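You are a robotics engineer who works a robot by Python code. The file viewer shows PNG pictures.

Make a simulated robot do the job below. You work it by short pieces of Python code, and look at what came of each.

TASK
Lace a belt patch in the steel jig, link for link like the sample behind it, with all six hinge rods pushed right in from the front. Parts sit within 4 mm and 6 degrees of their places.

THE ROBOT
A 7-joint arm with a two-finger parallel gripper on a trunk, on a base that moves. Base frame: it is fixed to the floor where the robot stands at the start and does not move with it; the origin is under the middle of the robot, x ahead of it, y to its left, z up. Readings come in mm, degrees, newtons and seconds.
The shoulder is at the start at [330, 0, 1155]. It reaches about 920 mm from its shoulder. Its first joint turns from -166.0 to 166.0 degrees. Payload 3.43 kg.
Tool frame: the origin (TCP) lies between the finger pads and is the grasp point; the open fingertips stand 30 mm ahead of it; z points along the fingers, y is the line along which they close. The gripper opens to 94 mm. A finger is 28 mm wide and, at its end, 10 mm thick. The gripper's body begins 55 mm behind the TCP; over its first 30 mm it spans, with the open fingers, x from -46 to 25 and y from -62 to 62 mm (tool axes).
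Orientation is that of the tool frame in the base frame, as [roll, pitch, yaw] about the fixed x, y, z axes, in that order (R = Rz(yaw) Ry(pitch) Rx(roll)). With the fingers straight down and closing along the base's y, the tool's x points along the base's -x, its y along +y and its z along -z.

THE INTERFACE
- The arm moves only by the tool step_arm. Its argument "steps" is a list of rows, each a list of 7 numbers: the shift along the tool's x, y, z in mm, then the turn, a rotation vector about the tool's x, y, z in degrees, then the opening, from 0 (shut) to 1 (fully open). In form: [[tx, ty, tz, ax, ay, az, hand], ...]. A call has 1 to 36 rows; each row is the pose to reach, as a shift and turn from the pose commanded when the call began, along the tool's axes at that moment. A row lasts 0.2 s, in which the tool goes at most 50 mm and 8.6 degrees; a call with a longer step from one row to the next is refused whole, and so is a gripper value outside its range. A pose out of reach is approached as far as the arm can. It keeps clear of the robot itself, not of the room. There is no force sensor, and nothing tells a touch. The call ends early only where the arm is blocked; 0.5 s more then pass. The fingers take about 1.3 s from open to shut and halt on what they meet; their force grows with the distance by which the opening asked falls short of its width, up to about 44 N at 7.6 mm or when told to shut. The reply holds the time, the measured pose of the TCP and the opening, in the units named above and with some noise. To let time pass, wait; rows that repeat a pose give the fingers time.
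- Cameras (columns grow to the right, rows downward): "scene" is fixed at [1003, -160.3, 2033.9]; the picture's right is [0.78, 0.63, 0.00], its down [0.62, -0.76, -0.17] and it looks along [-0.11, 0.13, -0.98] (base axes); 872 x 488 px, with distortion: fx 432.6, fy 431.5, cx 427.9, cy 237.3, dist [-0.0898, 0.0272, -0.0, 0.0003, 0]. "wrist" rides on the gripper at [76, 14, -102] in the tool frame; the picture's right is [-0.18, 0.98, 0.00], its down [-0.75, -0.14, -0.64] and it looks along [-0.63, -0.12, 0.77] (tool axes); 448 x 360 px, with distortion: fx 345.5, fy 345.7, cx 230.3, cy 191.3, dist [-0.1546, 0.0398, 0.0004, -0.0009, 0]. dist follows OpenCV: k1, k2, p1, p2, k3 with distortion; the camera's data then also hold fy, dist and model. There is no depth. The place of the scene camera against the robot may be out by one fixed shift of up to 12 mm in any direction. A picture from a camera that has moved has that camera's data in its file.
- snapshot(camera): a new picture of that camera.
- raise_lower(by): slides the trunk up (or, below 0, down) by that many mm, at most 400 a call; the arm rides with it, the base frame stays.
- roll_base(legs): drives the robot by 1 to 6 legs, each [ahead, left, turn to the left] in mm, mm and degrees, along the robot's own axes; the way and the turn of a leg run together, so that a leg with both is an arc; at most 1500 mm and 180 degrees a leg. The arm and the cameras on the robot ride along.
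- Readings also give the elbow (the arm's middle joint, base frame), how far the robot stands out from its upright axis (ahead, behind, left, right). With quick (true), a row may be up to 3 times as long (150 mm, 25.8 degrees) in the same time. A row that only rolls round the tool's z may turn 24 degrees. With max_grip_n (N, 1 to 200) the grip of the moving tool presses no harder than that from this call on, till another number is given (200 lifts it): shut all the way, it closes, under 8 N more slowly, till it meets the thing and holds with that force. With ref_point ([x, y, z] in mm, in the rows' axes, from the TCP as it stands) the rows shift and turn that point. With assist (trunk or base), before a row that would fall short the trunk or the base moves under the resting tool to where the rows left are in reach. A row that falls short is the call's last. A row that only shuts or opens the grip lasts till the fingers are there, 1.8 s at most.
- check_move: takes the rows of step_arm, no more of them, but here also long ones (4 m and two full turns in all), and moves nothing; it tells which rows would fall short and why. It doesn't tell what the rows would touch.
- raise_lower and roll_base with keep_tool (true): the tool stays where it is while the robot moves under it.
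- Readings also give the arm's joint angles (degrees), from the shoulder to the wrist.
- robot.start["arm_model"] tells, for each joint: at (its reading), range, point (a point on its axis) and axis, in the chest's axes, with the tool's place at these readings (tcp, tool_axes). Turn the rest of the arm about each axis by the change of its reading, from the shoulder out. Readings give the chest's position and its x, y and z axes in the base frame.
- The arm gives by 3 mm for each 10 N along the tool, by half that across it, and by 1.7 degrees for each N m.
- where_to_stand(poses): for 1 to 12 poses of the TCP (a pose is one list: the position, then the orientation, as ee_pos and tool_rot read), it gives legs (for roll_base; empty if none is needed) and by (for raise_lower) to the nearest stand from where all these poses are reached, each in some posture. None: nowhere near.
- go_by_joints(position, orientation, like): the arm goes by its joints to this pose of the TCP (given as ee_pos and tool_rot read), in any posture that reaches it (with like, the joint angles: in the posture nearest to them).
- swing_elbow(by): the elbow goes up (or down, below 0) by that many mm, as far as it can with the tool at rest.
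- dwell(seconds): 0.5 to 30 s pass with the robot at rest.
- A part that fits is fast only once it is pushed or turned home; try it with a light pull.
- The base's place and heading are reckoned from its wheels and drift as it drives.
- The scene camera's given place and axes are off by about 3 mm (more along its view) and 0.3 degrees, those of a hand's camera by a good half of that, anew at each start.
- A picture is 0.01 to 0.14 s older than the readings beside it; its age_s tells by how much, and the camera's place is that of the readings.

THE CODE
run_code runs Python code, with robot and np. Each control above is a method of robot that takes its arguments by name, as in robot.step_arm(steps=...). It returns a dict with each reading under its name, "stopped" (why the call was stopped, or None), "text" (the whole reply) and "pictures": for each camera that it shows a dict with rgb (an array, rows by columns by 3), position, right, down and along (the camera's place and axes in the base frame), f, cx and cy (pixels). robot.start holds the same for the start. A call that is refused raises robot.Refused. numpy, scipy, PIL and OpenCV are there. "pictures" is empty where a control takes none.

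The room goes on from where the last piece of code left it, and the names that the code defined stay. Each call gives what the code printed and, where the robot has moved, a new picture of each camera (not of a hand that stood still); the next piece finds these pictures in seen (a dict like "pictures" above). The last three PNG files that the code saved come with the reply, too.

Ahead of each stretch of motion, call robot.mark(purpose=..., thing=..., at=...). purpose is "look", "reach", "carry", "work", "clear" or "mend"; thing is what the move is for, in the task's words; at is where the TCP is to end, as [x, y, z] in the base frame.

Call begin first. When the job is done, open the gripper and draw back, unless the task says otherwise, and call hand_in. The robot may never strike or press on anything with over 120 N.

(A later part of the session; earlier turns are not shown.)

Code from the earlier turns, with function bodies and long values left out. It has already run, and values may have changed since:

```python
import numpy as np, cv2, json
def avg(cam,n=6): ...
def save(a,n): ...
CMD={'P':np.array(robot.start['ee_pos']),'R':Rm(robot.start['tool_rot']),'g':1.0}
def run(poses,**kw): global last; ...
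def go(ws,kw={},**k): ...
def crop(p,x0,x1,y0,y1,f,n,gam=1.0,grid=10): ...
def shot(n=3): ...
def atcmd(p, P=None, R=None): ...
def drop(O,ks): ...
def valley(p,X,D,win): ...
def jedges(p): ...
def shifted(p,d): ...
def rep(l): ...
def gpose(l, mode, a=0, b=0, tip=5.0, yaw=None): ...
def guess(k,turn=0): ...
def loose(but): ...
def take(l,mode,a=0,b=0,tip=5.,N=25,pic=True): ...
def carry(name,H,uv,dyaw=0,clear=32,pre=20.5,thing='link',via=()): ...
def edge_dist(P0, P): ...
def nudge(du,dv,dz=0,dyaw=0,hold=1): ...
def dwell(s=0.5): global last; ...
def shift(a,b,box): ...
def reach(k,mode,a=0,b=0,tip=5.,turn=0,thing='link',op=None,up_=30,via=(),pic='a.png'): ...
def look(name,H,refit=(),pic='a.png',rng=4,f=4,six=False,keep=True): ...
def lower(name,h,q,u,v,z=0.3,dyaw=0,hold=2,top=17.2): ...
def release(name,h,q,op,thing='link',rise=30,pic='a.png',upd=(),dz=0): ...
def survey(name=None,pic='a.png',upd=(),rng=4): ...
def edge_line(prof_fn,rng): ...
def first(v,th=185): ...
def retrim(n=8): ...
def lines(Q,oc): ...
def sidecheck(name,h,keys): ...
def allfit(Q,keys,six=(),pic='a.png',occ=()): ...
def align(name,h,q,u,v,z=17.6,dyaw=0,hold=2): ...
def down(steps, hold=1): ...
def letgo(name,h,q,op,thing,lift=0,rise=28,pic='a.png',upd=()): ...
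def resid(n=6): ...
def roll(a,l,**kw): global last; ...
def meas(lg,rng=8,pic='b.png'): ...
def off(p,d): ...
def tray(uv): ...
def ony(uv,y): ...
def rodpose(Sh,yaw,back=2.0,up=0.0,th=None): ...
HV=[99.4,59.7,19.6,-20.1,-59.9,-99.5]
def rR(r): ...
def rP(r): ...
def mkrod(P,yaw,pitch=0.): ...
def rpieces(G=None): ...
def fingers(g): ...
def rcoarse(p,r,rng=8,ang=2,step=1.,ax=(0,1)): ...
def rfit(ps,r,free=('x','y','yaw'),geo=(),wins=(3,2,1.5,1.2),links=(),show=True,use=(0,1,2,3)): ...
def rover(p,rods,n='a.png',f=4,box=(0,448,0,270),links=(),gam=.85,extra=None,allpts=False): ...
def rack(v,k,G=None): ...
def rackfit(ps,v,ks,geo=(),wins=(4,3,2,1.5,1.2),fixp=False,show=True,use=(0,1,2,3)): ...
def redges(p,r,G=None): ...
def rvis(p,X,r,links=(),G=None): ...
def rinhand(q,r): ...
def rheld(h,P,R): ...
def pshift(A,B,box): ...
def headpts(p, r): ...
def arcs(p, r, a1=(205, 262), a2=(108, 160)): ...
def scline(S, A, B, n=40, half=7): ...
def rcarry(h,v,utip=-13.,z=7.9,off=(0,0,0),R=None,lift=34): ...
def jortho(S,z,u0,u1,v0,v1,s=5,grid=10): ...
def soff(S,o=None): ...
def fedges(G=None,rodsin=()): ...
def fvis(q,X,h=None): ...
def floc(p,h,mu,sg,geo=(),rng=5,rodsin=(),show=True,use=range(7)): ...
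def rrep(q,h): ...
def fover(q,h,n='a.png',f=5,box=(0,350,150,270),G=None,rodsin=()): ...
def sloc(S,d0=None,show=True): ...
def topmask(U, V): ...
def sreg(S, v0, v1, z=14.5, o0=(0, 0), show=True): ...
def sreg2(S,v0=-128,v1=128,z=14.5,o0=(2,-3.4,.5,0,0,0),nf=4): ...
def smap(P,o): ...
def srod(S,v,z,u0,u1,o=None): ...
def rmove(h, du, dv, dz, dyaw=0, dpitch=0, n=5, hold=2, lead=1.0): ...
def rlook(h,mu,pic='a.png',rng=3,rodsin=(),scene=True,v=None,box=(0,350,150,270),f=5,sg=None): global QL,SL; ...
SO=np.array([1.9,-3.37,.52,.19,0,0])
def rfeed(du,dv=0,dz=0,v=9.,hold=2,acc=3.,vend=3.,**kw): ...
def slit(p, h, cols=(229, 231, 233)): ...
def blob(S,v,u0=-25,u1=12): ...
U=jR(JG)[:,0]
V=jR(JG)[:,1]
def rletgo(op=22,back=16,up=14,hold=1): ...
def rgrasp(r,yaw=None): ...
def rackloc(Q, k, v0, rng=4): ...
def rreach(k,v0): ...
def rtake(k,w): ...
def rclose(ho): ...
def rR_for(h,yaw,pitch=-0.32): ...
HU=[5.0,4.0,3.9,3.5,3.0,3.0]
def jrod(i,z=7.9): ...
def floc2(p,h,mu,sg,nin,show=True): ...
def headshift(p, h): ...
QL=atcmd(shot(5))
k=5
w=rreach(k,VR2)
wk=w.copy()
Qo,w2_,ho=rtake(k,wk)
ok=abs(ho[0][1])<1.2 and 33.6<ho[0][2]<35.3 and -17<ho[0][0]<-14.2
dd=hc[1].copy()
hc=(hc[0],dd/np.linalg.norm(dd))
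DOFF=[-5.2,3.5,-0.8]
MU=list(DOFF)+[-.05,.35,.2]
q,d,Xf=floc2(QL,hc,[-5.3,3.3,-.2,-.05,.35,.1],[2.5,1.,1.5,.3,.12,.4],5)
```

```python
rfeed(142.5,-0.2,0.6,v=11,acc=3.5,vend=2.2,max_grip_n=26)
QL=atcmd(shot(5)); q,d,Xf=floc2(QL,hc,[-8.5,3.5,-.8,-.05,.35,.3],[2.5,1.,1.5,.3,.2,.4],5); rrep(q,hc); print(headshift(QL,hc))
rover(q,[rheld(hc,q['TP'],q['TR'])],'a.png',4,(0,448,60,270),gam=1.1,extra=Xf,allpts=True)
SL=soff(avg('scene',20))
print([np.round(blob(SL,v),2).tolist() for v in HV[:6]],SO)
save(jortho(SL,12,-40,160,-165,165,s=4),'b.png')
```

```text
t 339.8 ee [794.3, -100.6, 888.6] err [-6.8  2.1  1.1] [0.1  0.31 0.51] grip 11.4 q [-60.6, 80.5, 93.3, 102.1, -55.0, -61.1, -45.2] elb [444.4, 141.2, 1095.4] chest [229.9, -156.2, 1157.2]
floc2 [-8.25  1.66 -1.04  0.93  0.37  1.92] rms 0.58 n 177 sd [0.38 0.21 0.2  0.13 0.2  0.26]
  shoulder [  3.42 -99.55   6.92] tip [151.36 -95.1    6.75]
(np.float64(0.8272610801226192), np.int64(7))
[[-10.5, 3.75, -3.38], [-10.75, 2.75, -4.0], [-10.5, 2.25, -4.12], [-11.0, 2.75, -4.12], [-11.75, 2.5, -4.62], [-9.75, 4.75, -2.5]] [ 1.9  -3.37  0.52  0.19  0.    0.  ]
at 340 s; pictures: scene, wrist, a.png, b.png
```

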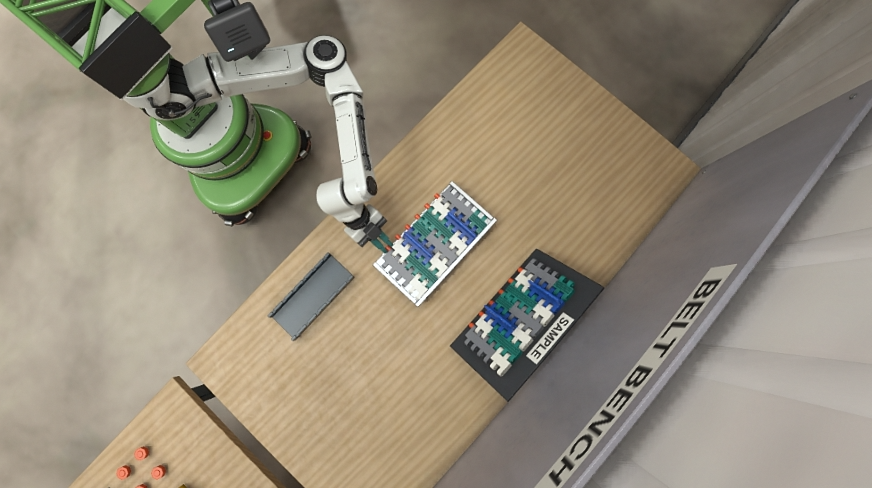

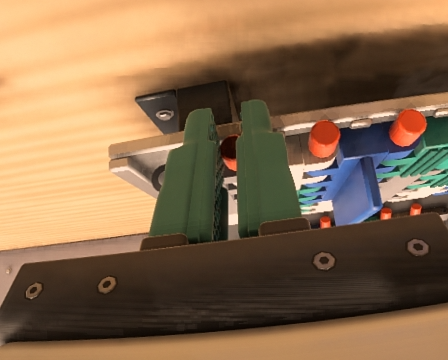

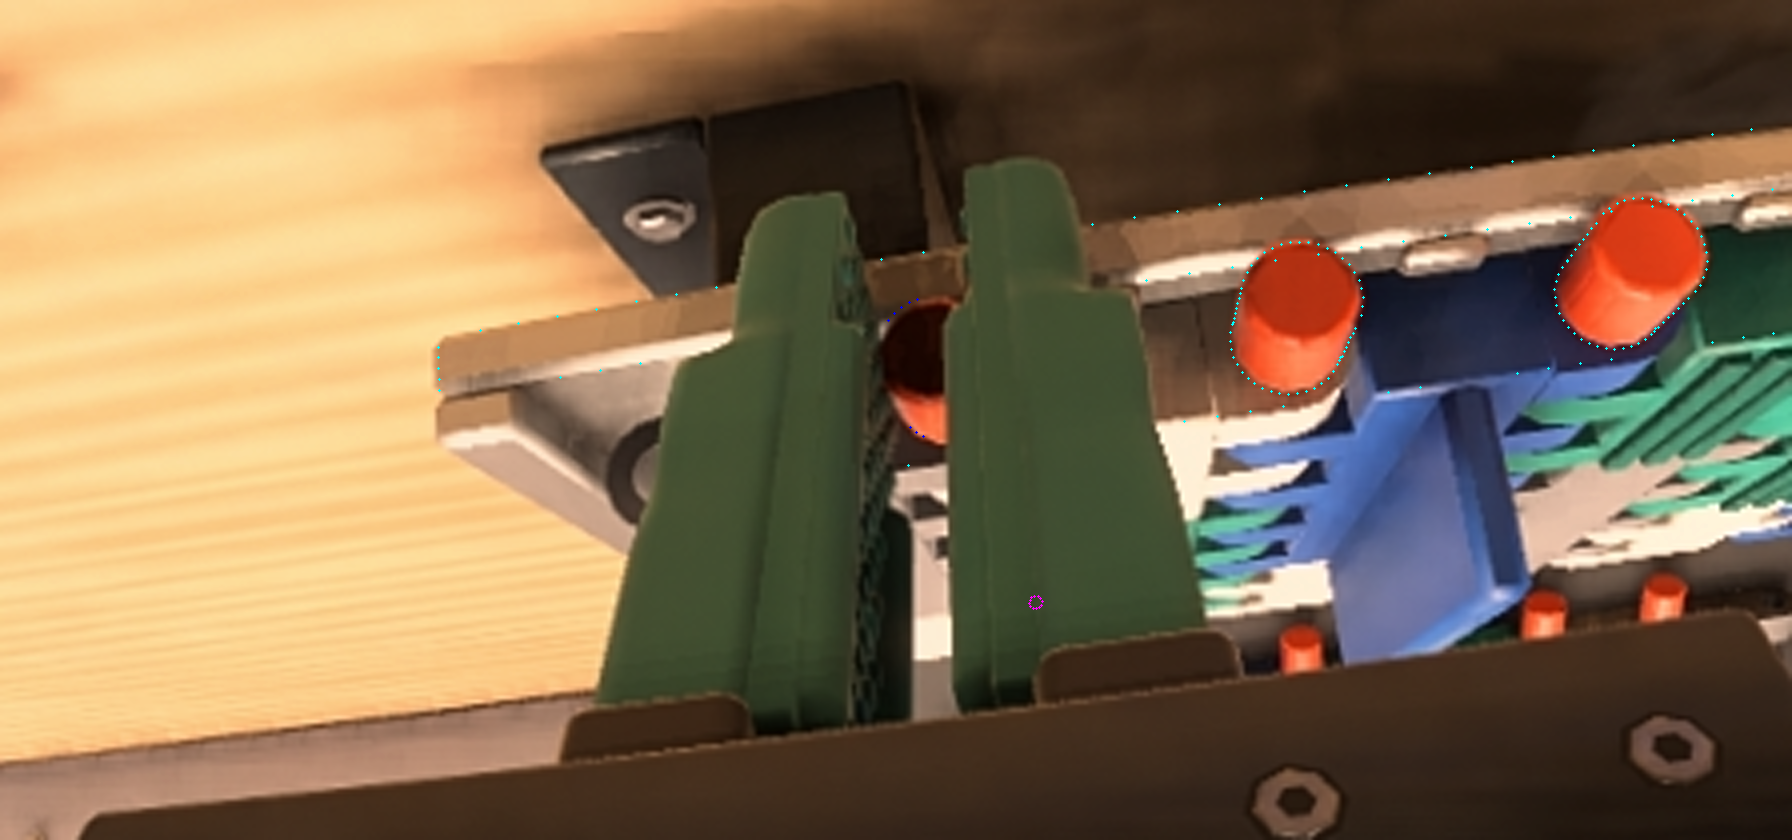

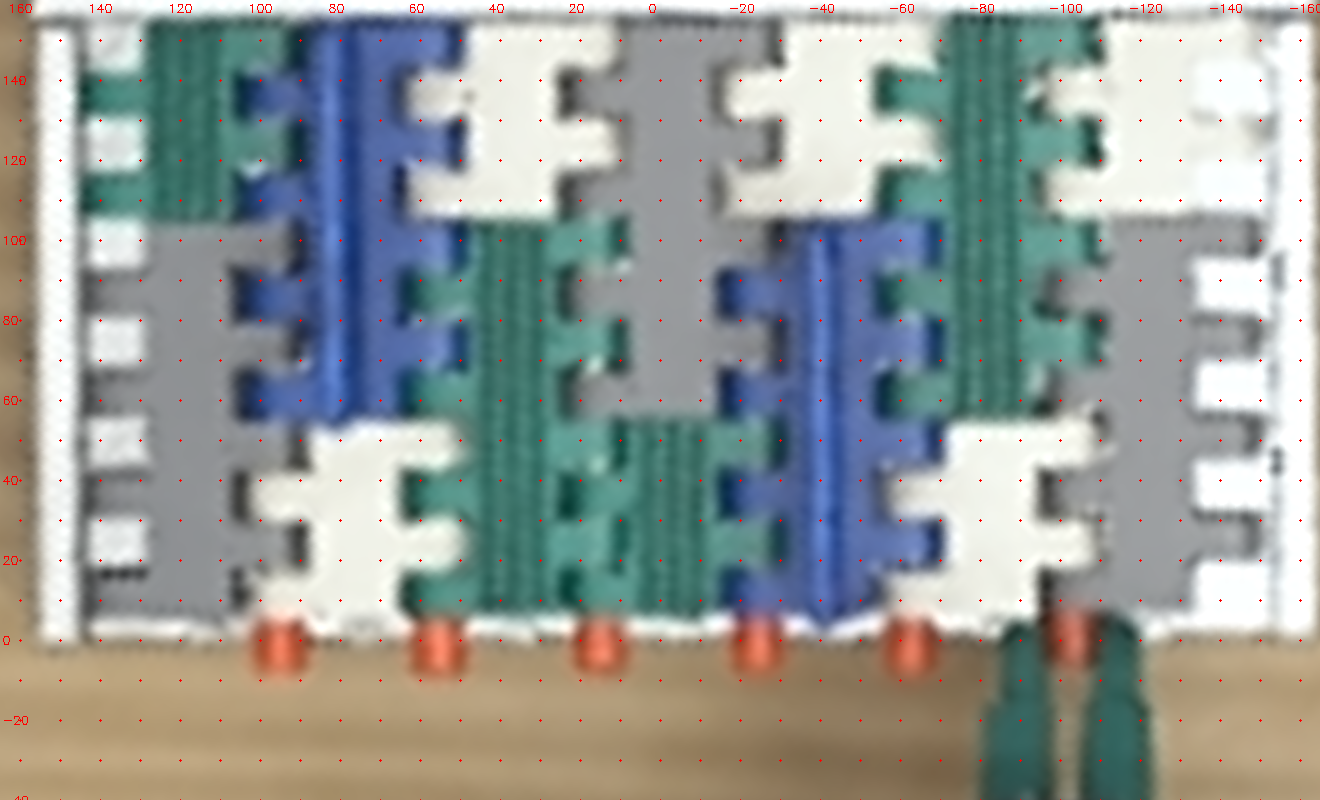

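```python
P0,R0=CMD['P'].copy(),CMD['R'].copy()
pt=lambda a,b,g: (P0+a*U+b*V+[0,0,0.5*min(1,-a/12)],R0,g/94)
robot.mark(purpose='clear',thing='hinge rod',at=pt(-22,3,32)[0].round().tolist())
run([pt(0,0,22),pt(-4,0,32),pt(-12,0,32),pt(-19,1,32),pt(-22,3,32)])
robot.mark(purpose='work',thing='hinge rod',at=pt(-13.2,20.5,32)[0].round().tolist())
run([pt(-22.5,9,32),pt(-22,16.5,32),pt(-19.5,20.2,32),pt(-16.3,20.5,32),pt(-14,20.5,32),pt(-13.2,20.5,32),pt(-13.2,20.5,32)])
SL=soff(avg('scene',20))
print([np.round(blob(SL,v),2).tolist() for v in HV[:6]])
save(jortho(SL,12,-35,30,-125,115,s=7),'b.png')
QL=atcmd(shot(5)); save(crop(QL,100,448,70,230,5,None,1.1,0),'a.png')
```

```text
t 341.6 ee [774.2, -95.5, 888.7] err [-5.1  2.8  0.7] [0.18 0.21 0.27] grip 31.8 q [-63.2, 81.3, 94.2, 106.2, -54.7, -61.5, -46.7] elb [429.3, 153.5, 1097.4] chest [231.7, -156.0, 1155.9]
t 343.1 ee [784.6, -77.8, 889.0] err [-4.7  3.6  1. ] [0.19 0.41 0.27] grip 31.8 q [-64.0, 81.2, 93.9, 103.4, -56.5, -59.9, -43.1] elb [425.5, 156.0, 1096.8] chest [231.6, -155.9, 1155.9]
[[-10.25, 3.75, -3.25], [-11.0, 2.75, -4.12], [-10.5, 2.25, -4.12], [-11.0, 2.75, -4.12], [-8.75, 3.5, -2.62], [-9.0, 3.5, -2.75]]
at 343 s; pictures: scene, wrist, b.png, a.png
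```

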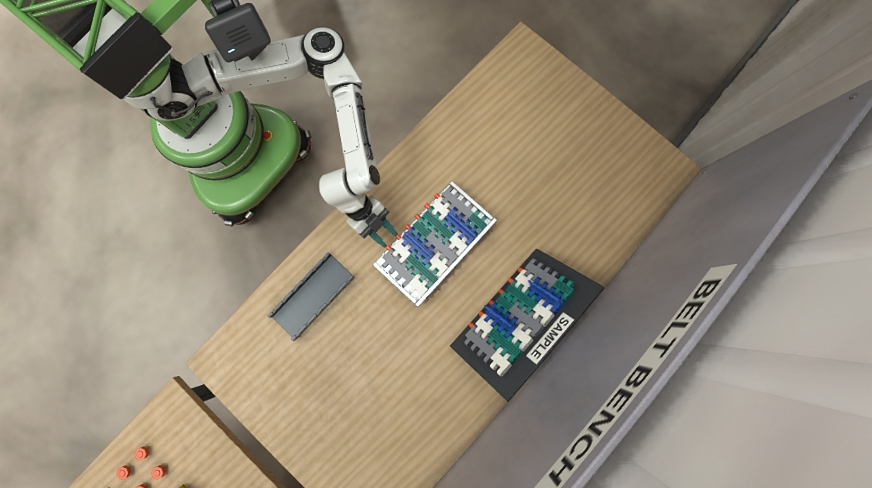

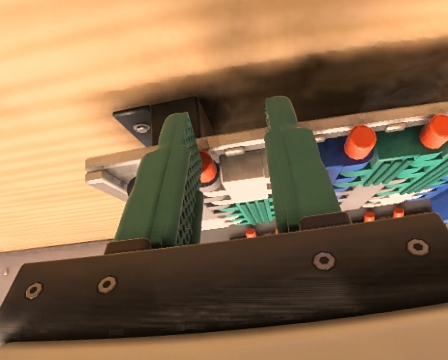

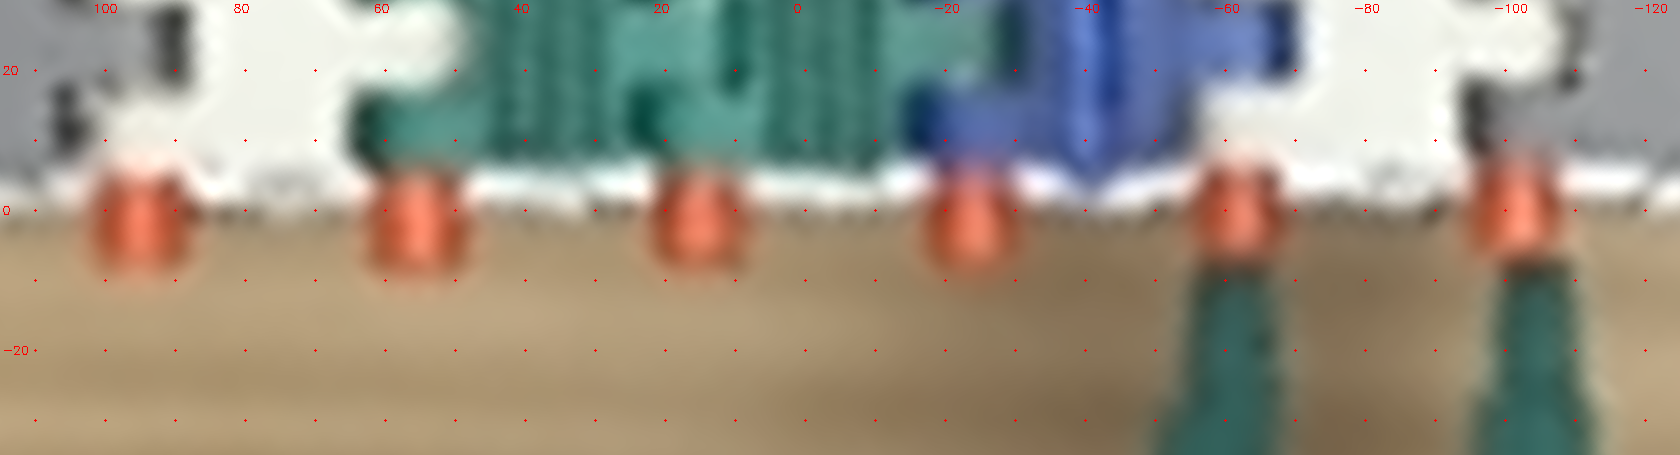

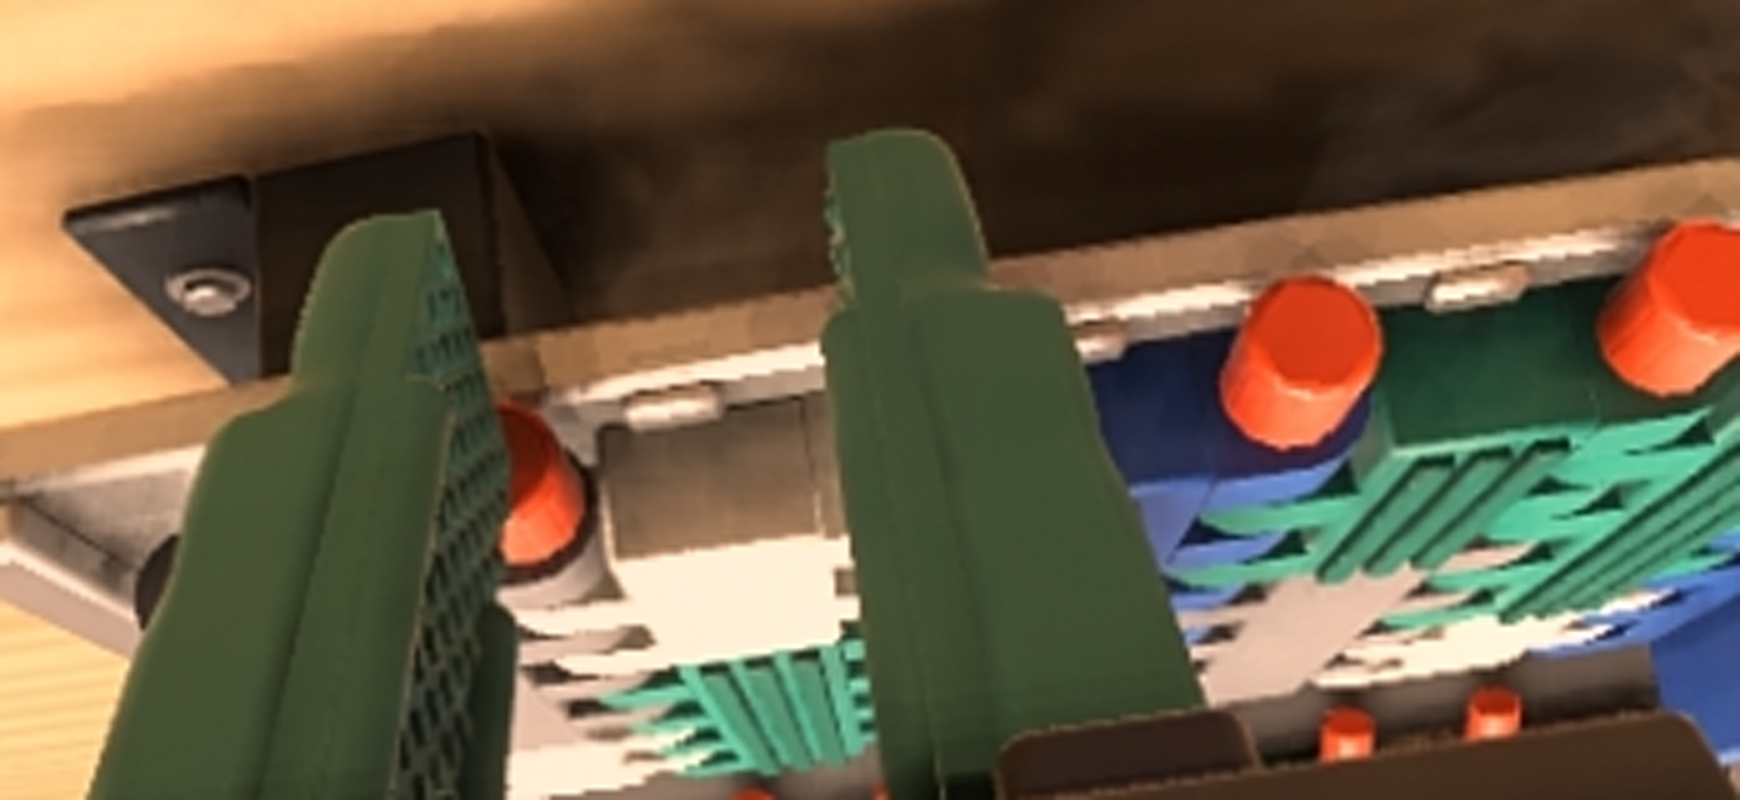

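```python
P0,R0=CMD['P'].copy(),CMD['R'].copy(); P=P0-95*U+[0,0,75]
robot.mark(purpose='clear',thing='hinge rod',at=P.round().tolist())
go([(P0-22*U+[0,0,6],R0,32/94),(P,R0,0.6)],hold=1,blend=12)
SL=soff(avg('scene',30))
print([np.round(blob(SL,v),2).tolist() for v in HV])
a=jortho(SL,12,-25,165,-165,165,s=4); save(a,'a.png')
save(jortho(SL,-25,190,430,-185,175,s=4),'b.png')
QL=atcmd(shot(5)); save(crop(QL,0,448,40,260,4,None,1.1,0),'c.png')
```

```text
t 344.8 ee [690.2, -71.8, 963.7] err [-4.3  3.4  0.7] [0.2  0.51 0.47] grip 56.7 q [-75.6, 81.9, 84.6, 123.2, -60.8, -72.6, -45.2] elb [357.2, 192.8, 1108.6] chest [230.5, -155.5, 1155.1]
[[-10.25, 3.75, -3.25], [-11.0, 2.75, -4.12], [-10.75, 2.25, -4.25], [-11.0, 3.0, -4.0], [-11.0, 3.5, -3.75], [-10.5, 3.75, -3.38]]
at 345 s; pictures: scene, wrist, a.png, b.png, c.png
```

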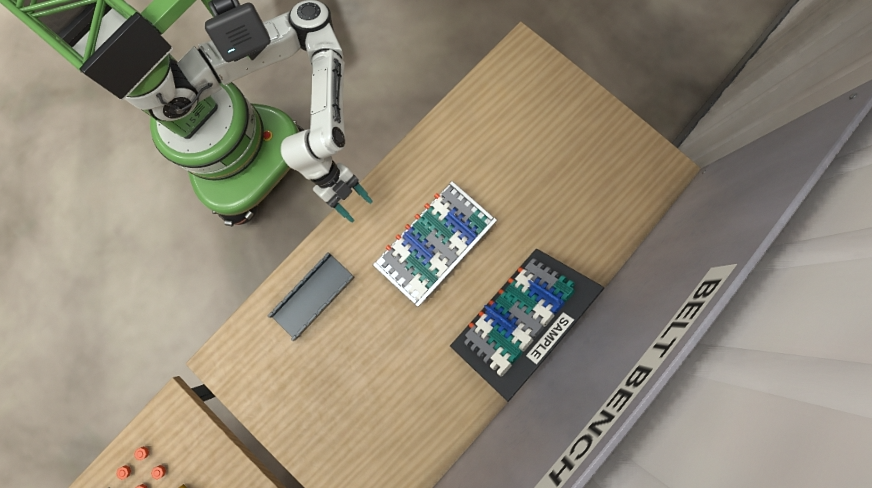

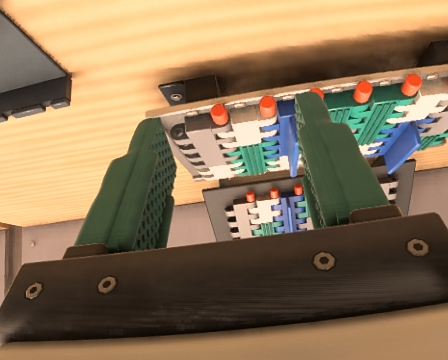

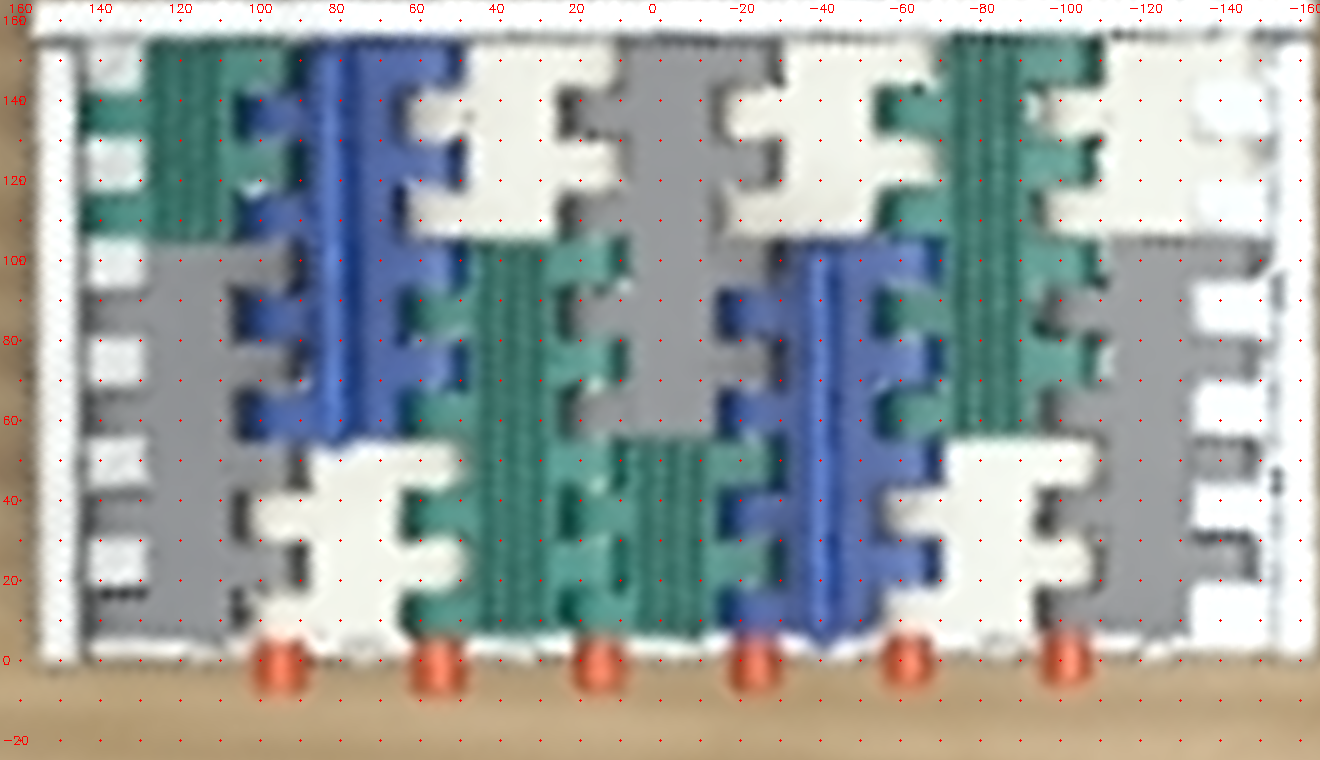

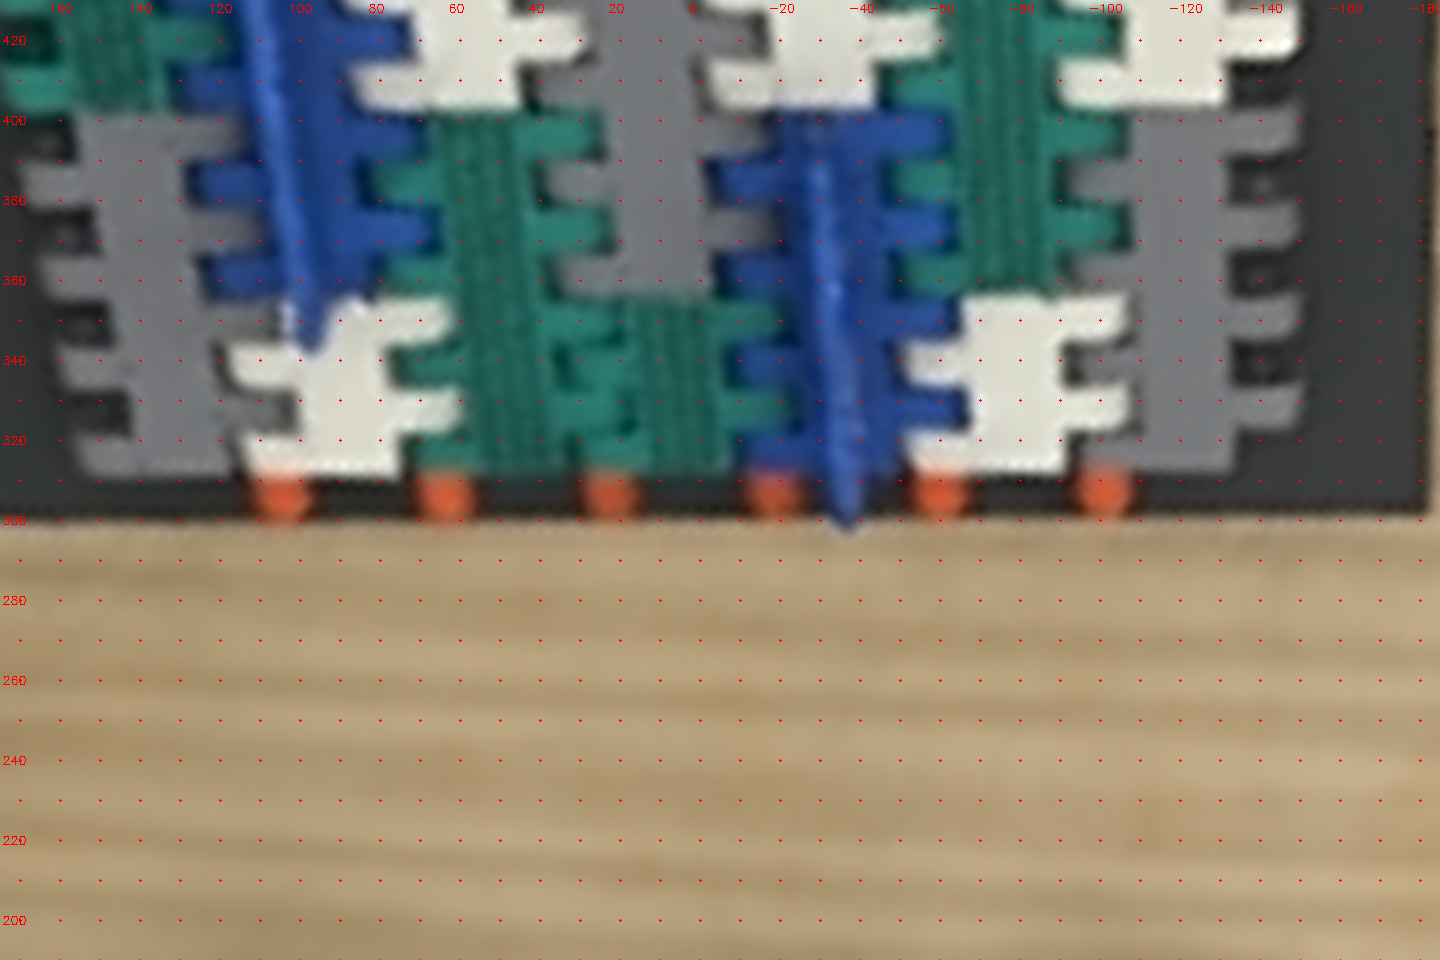

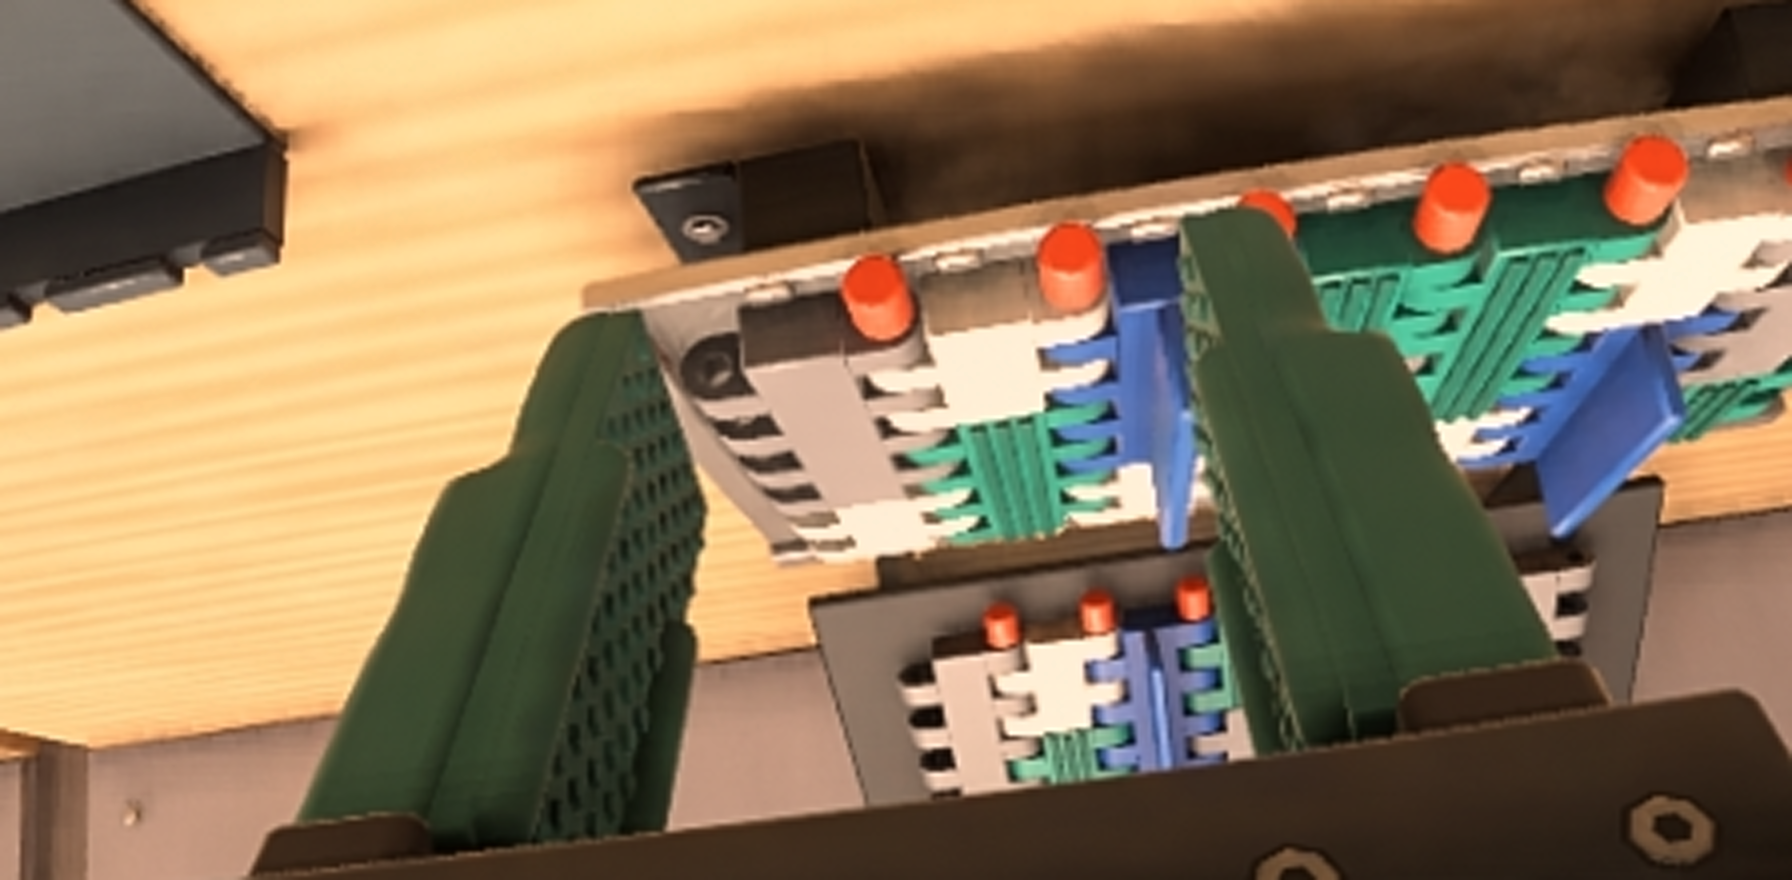

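Request:
hand_in()

```text
Handed in.
```

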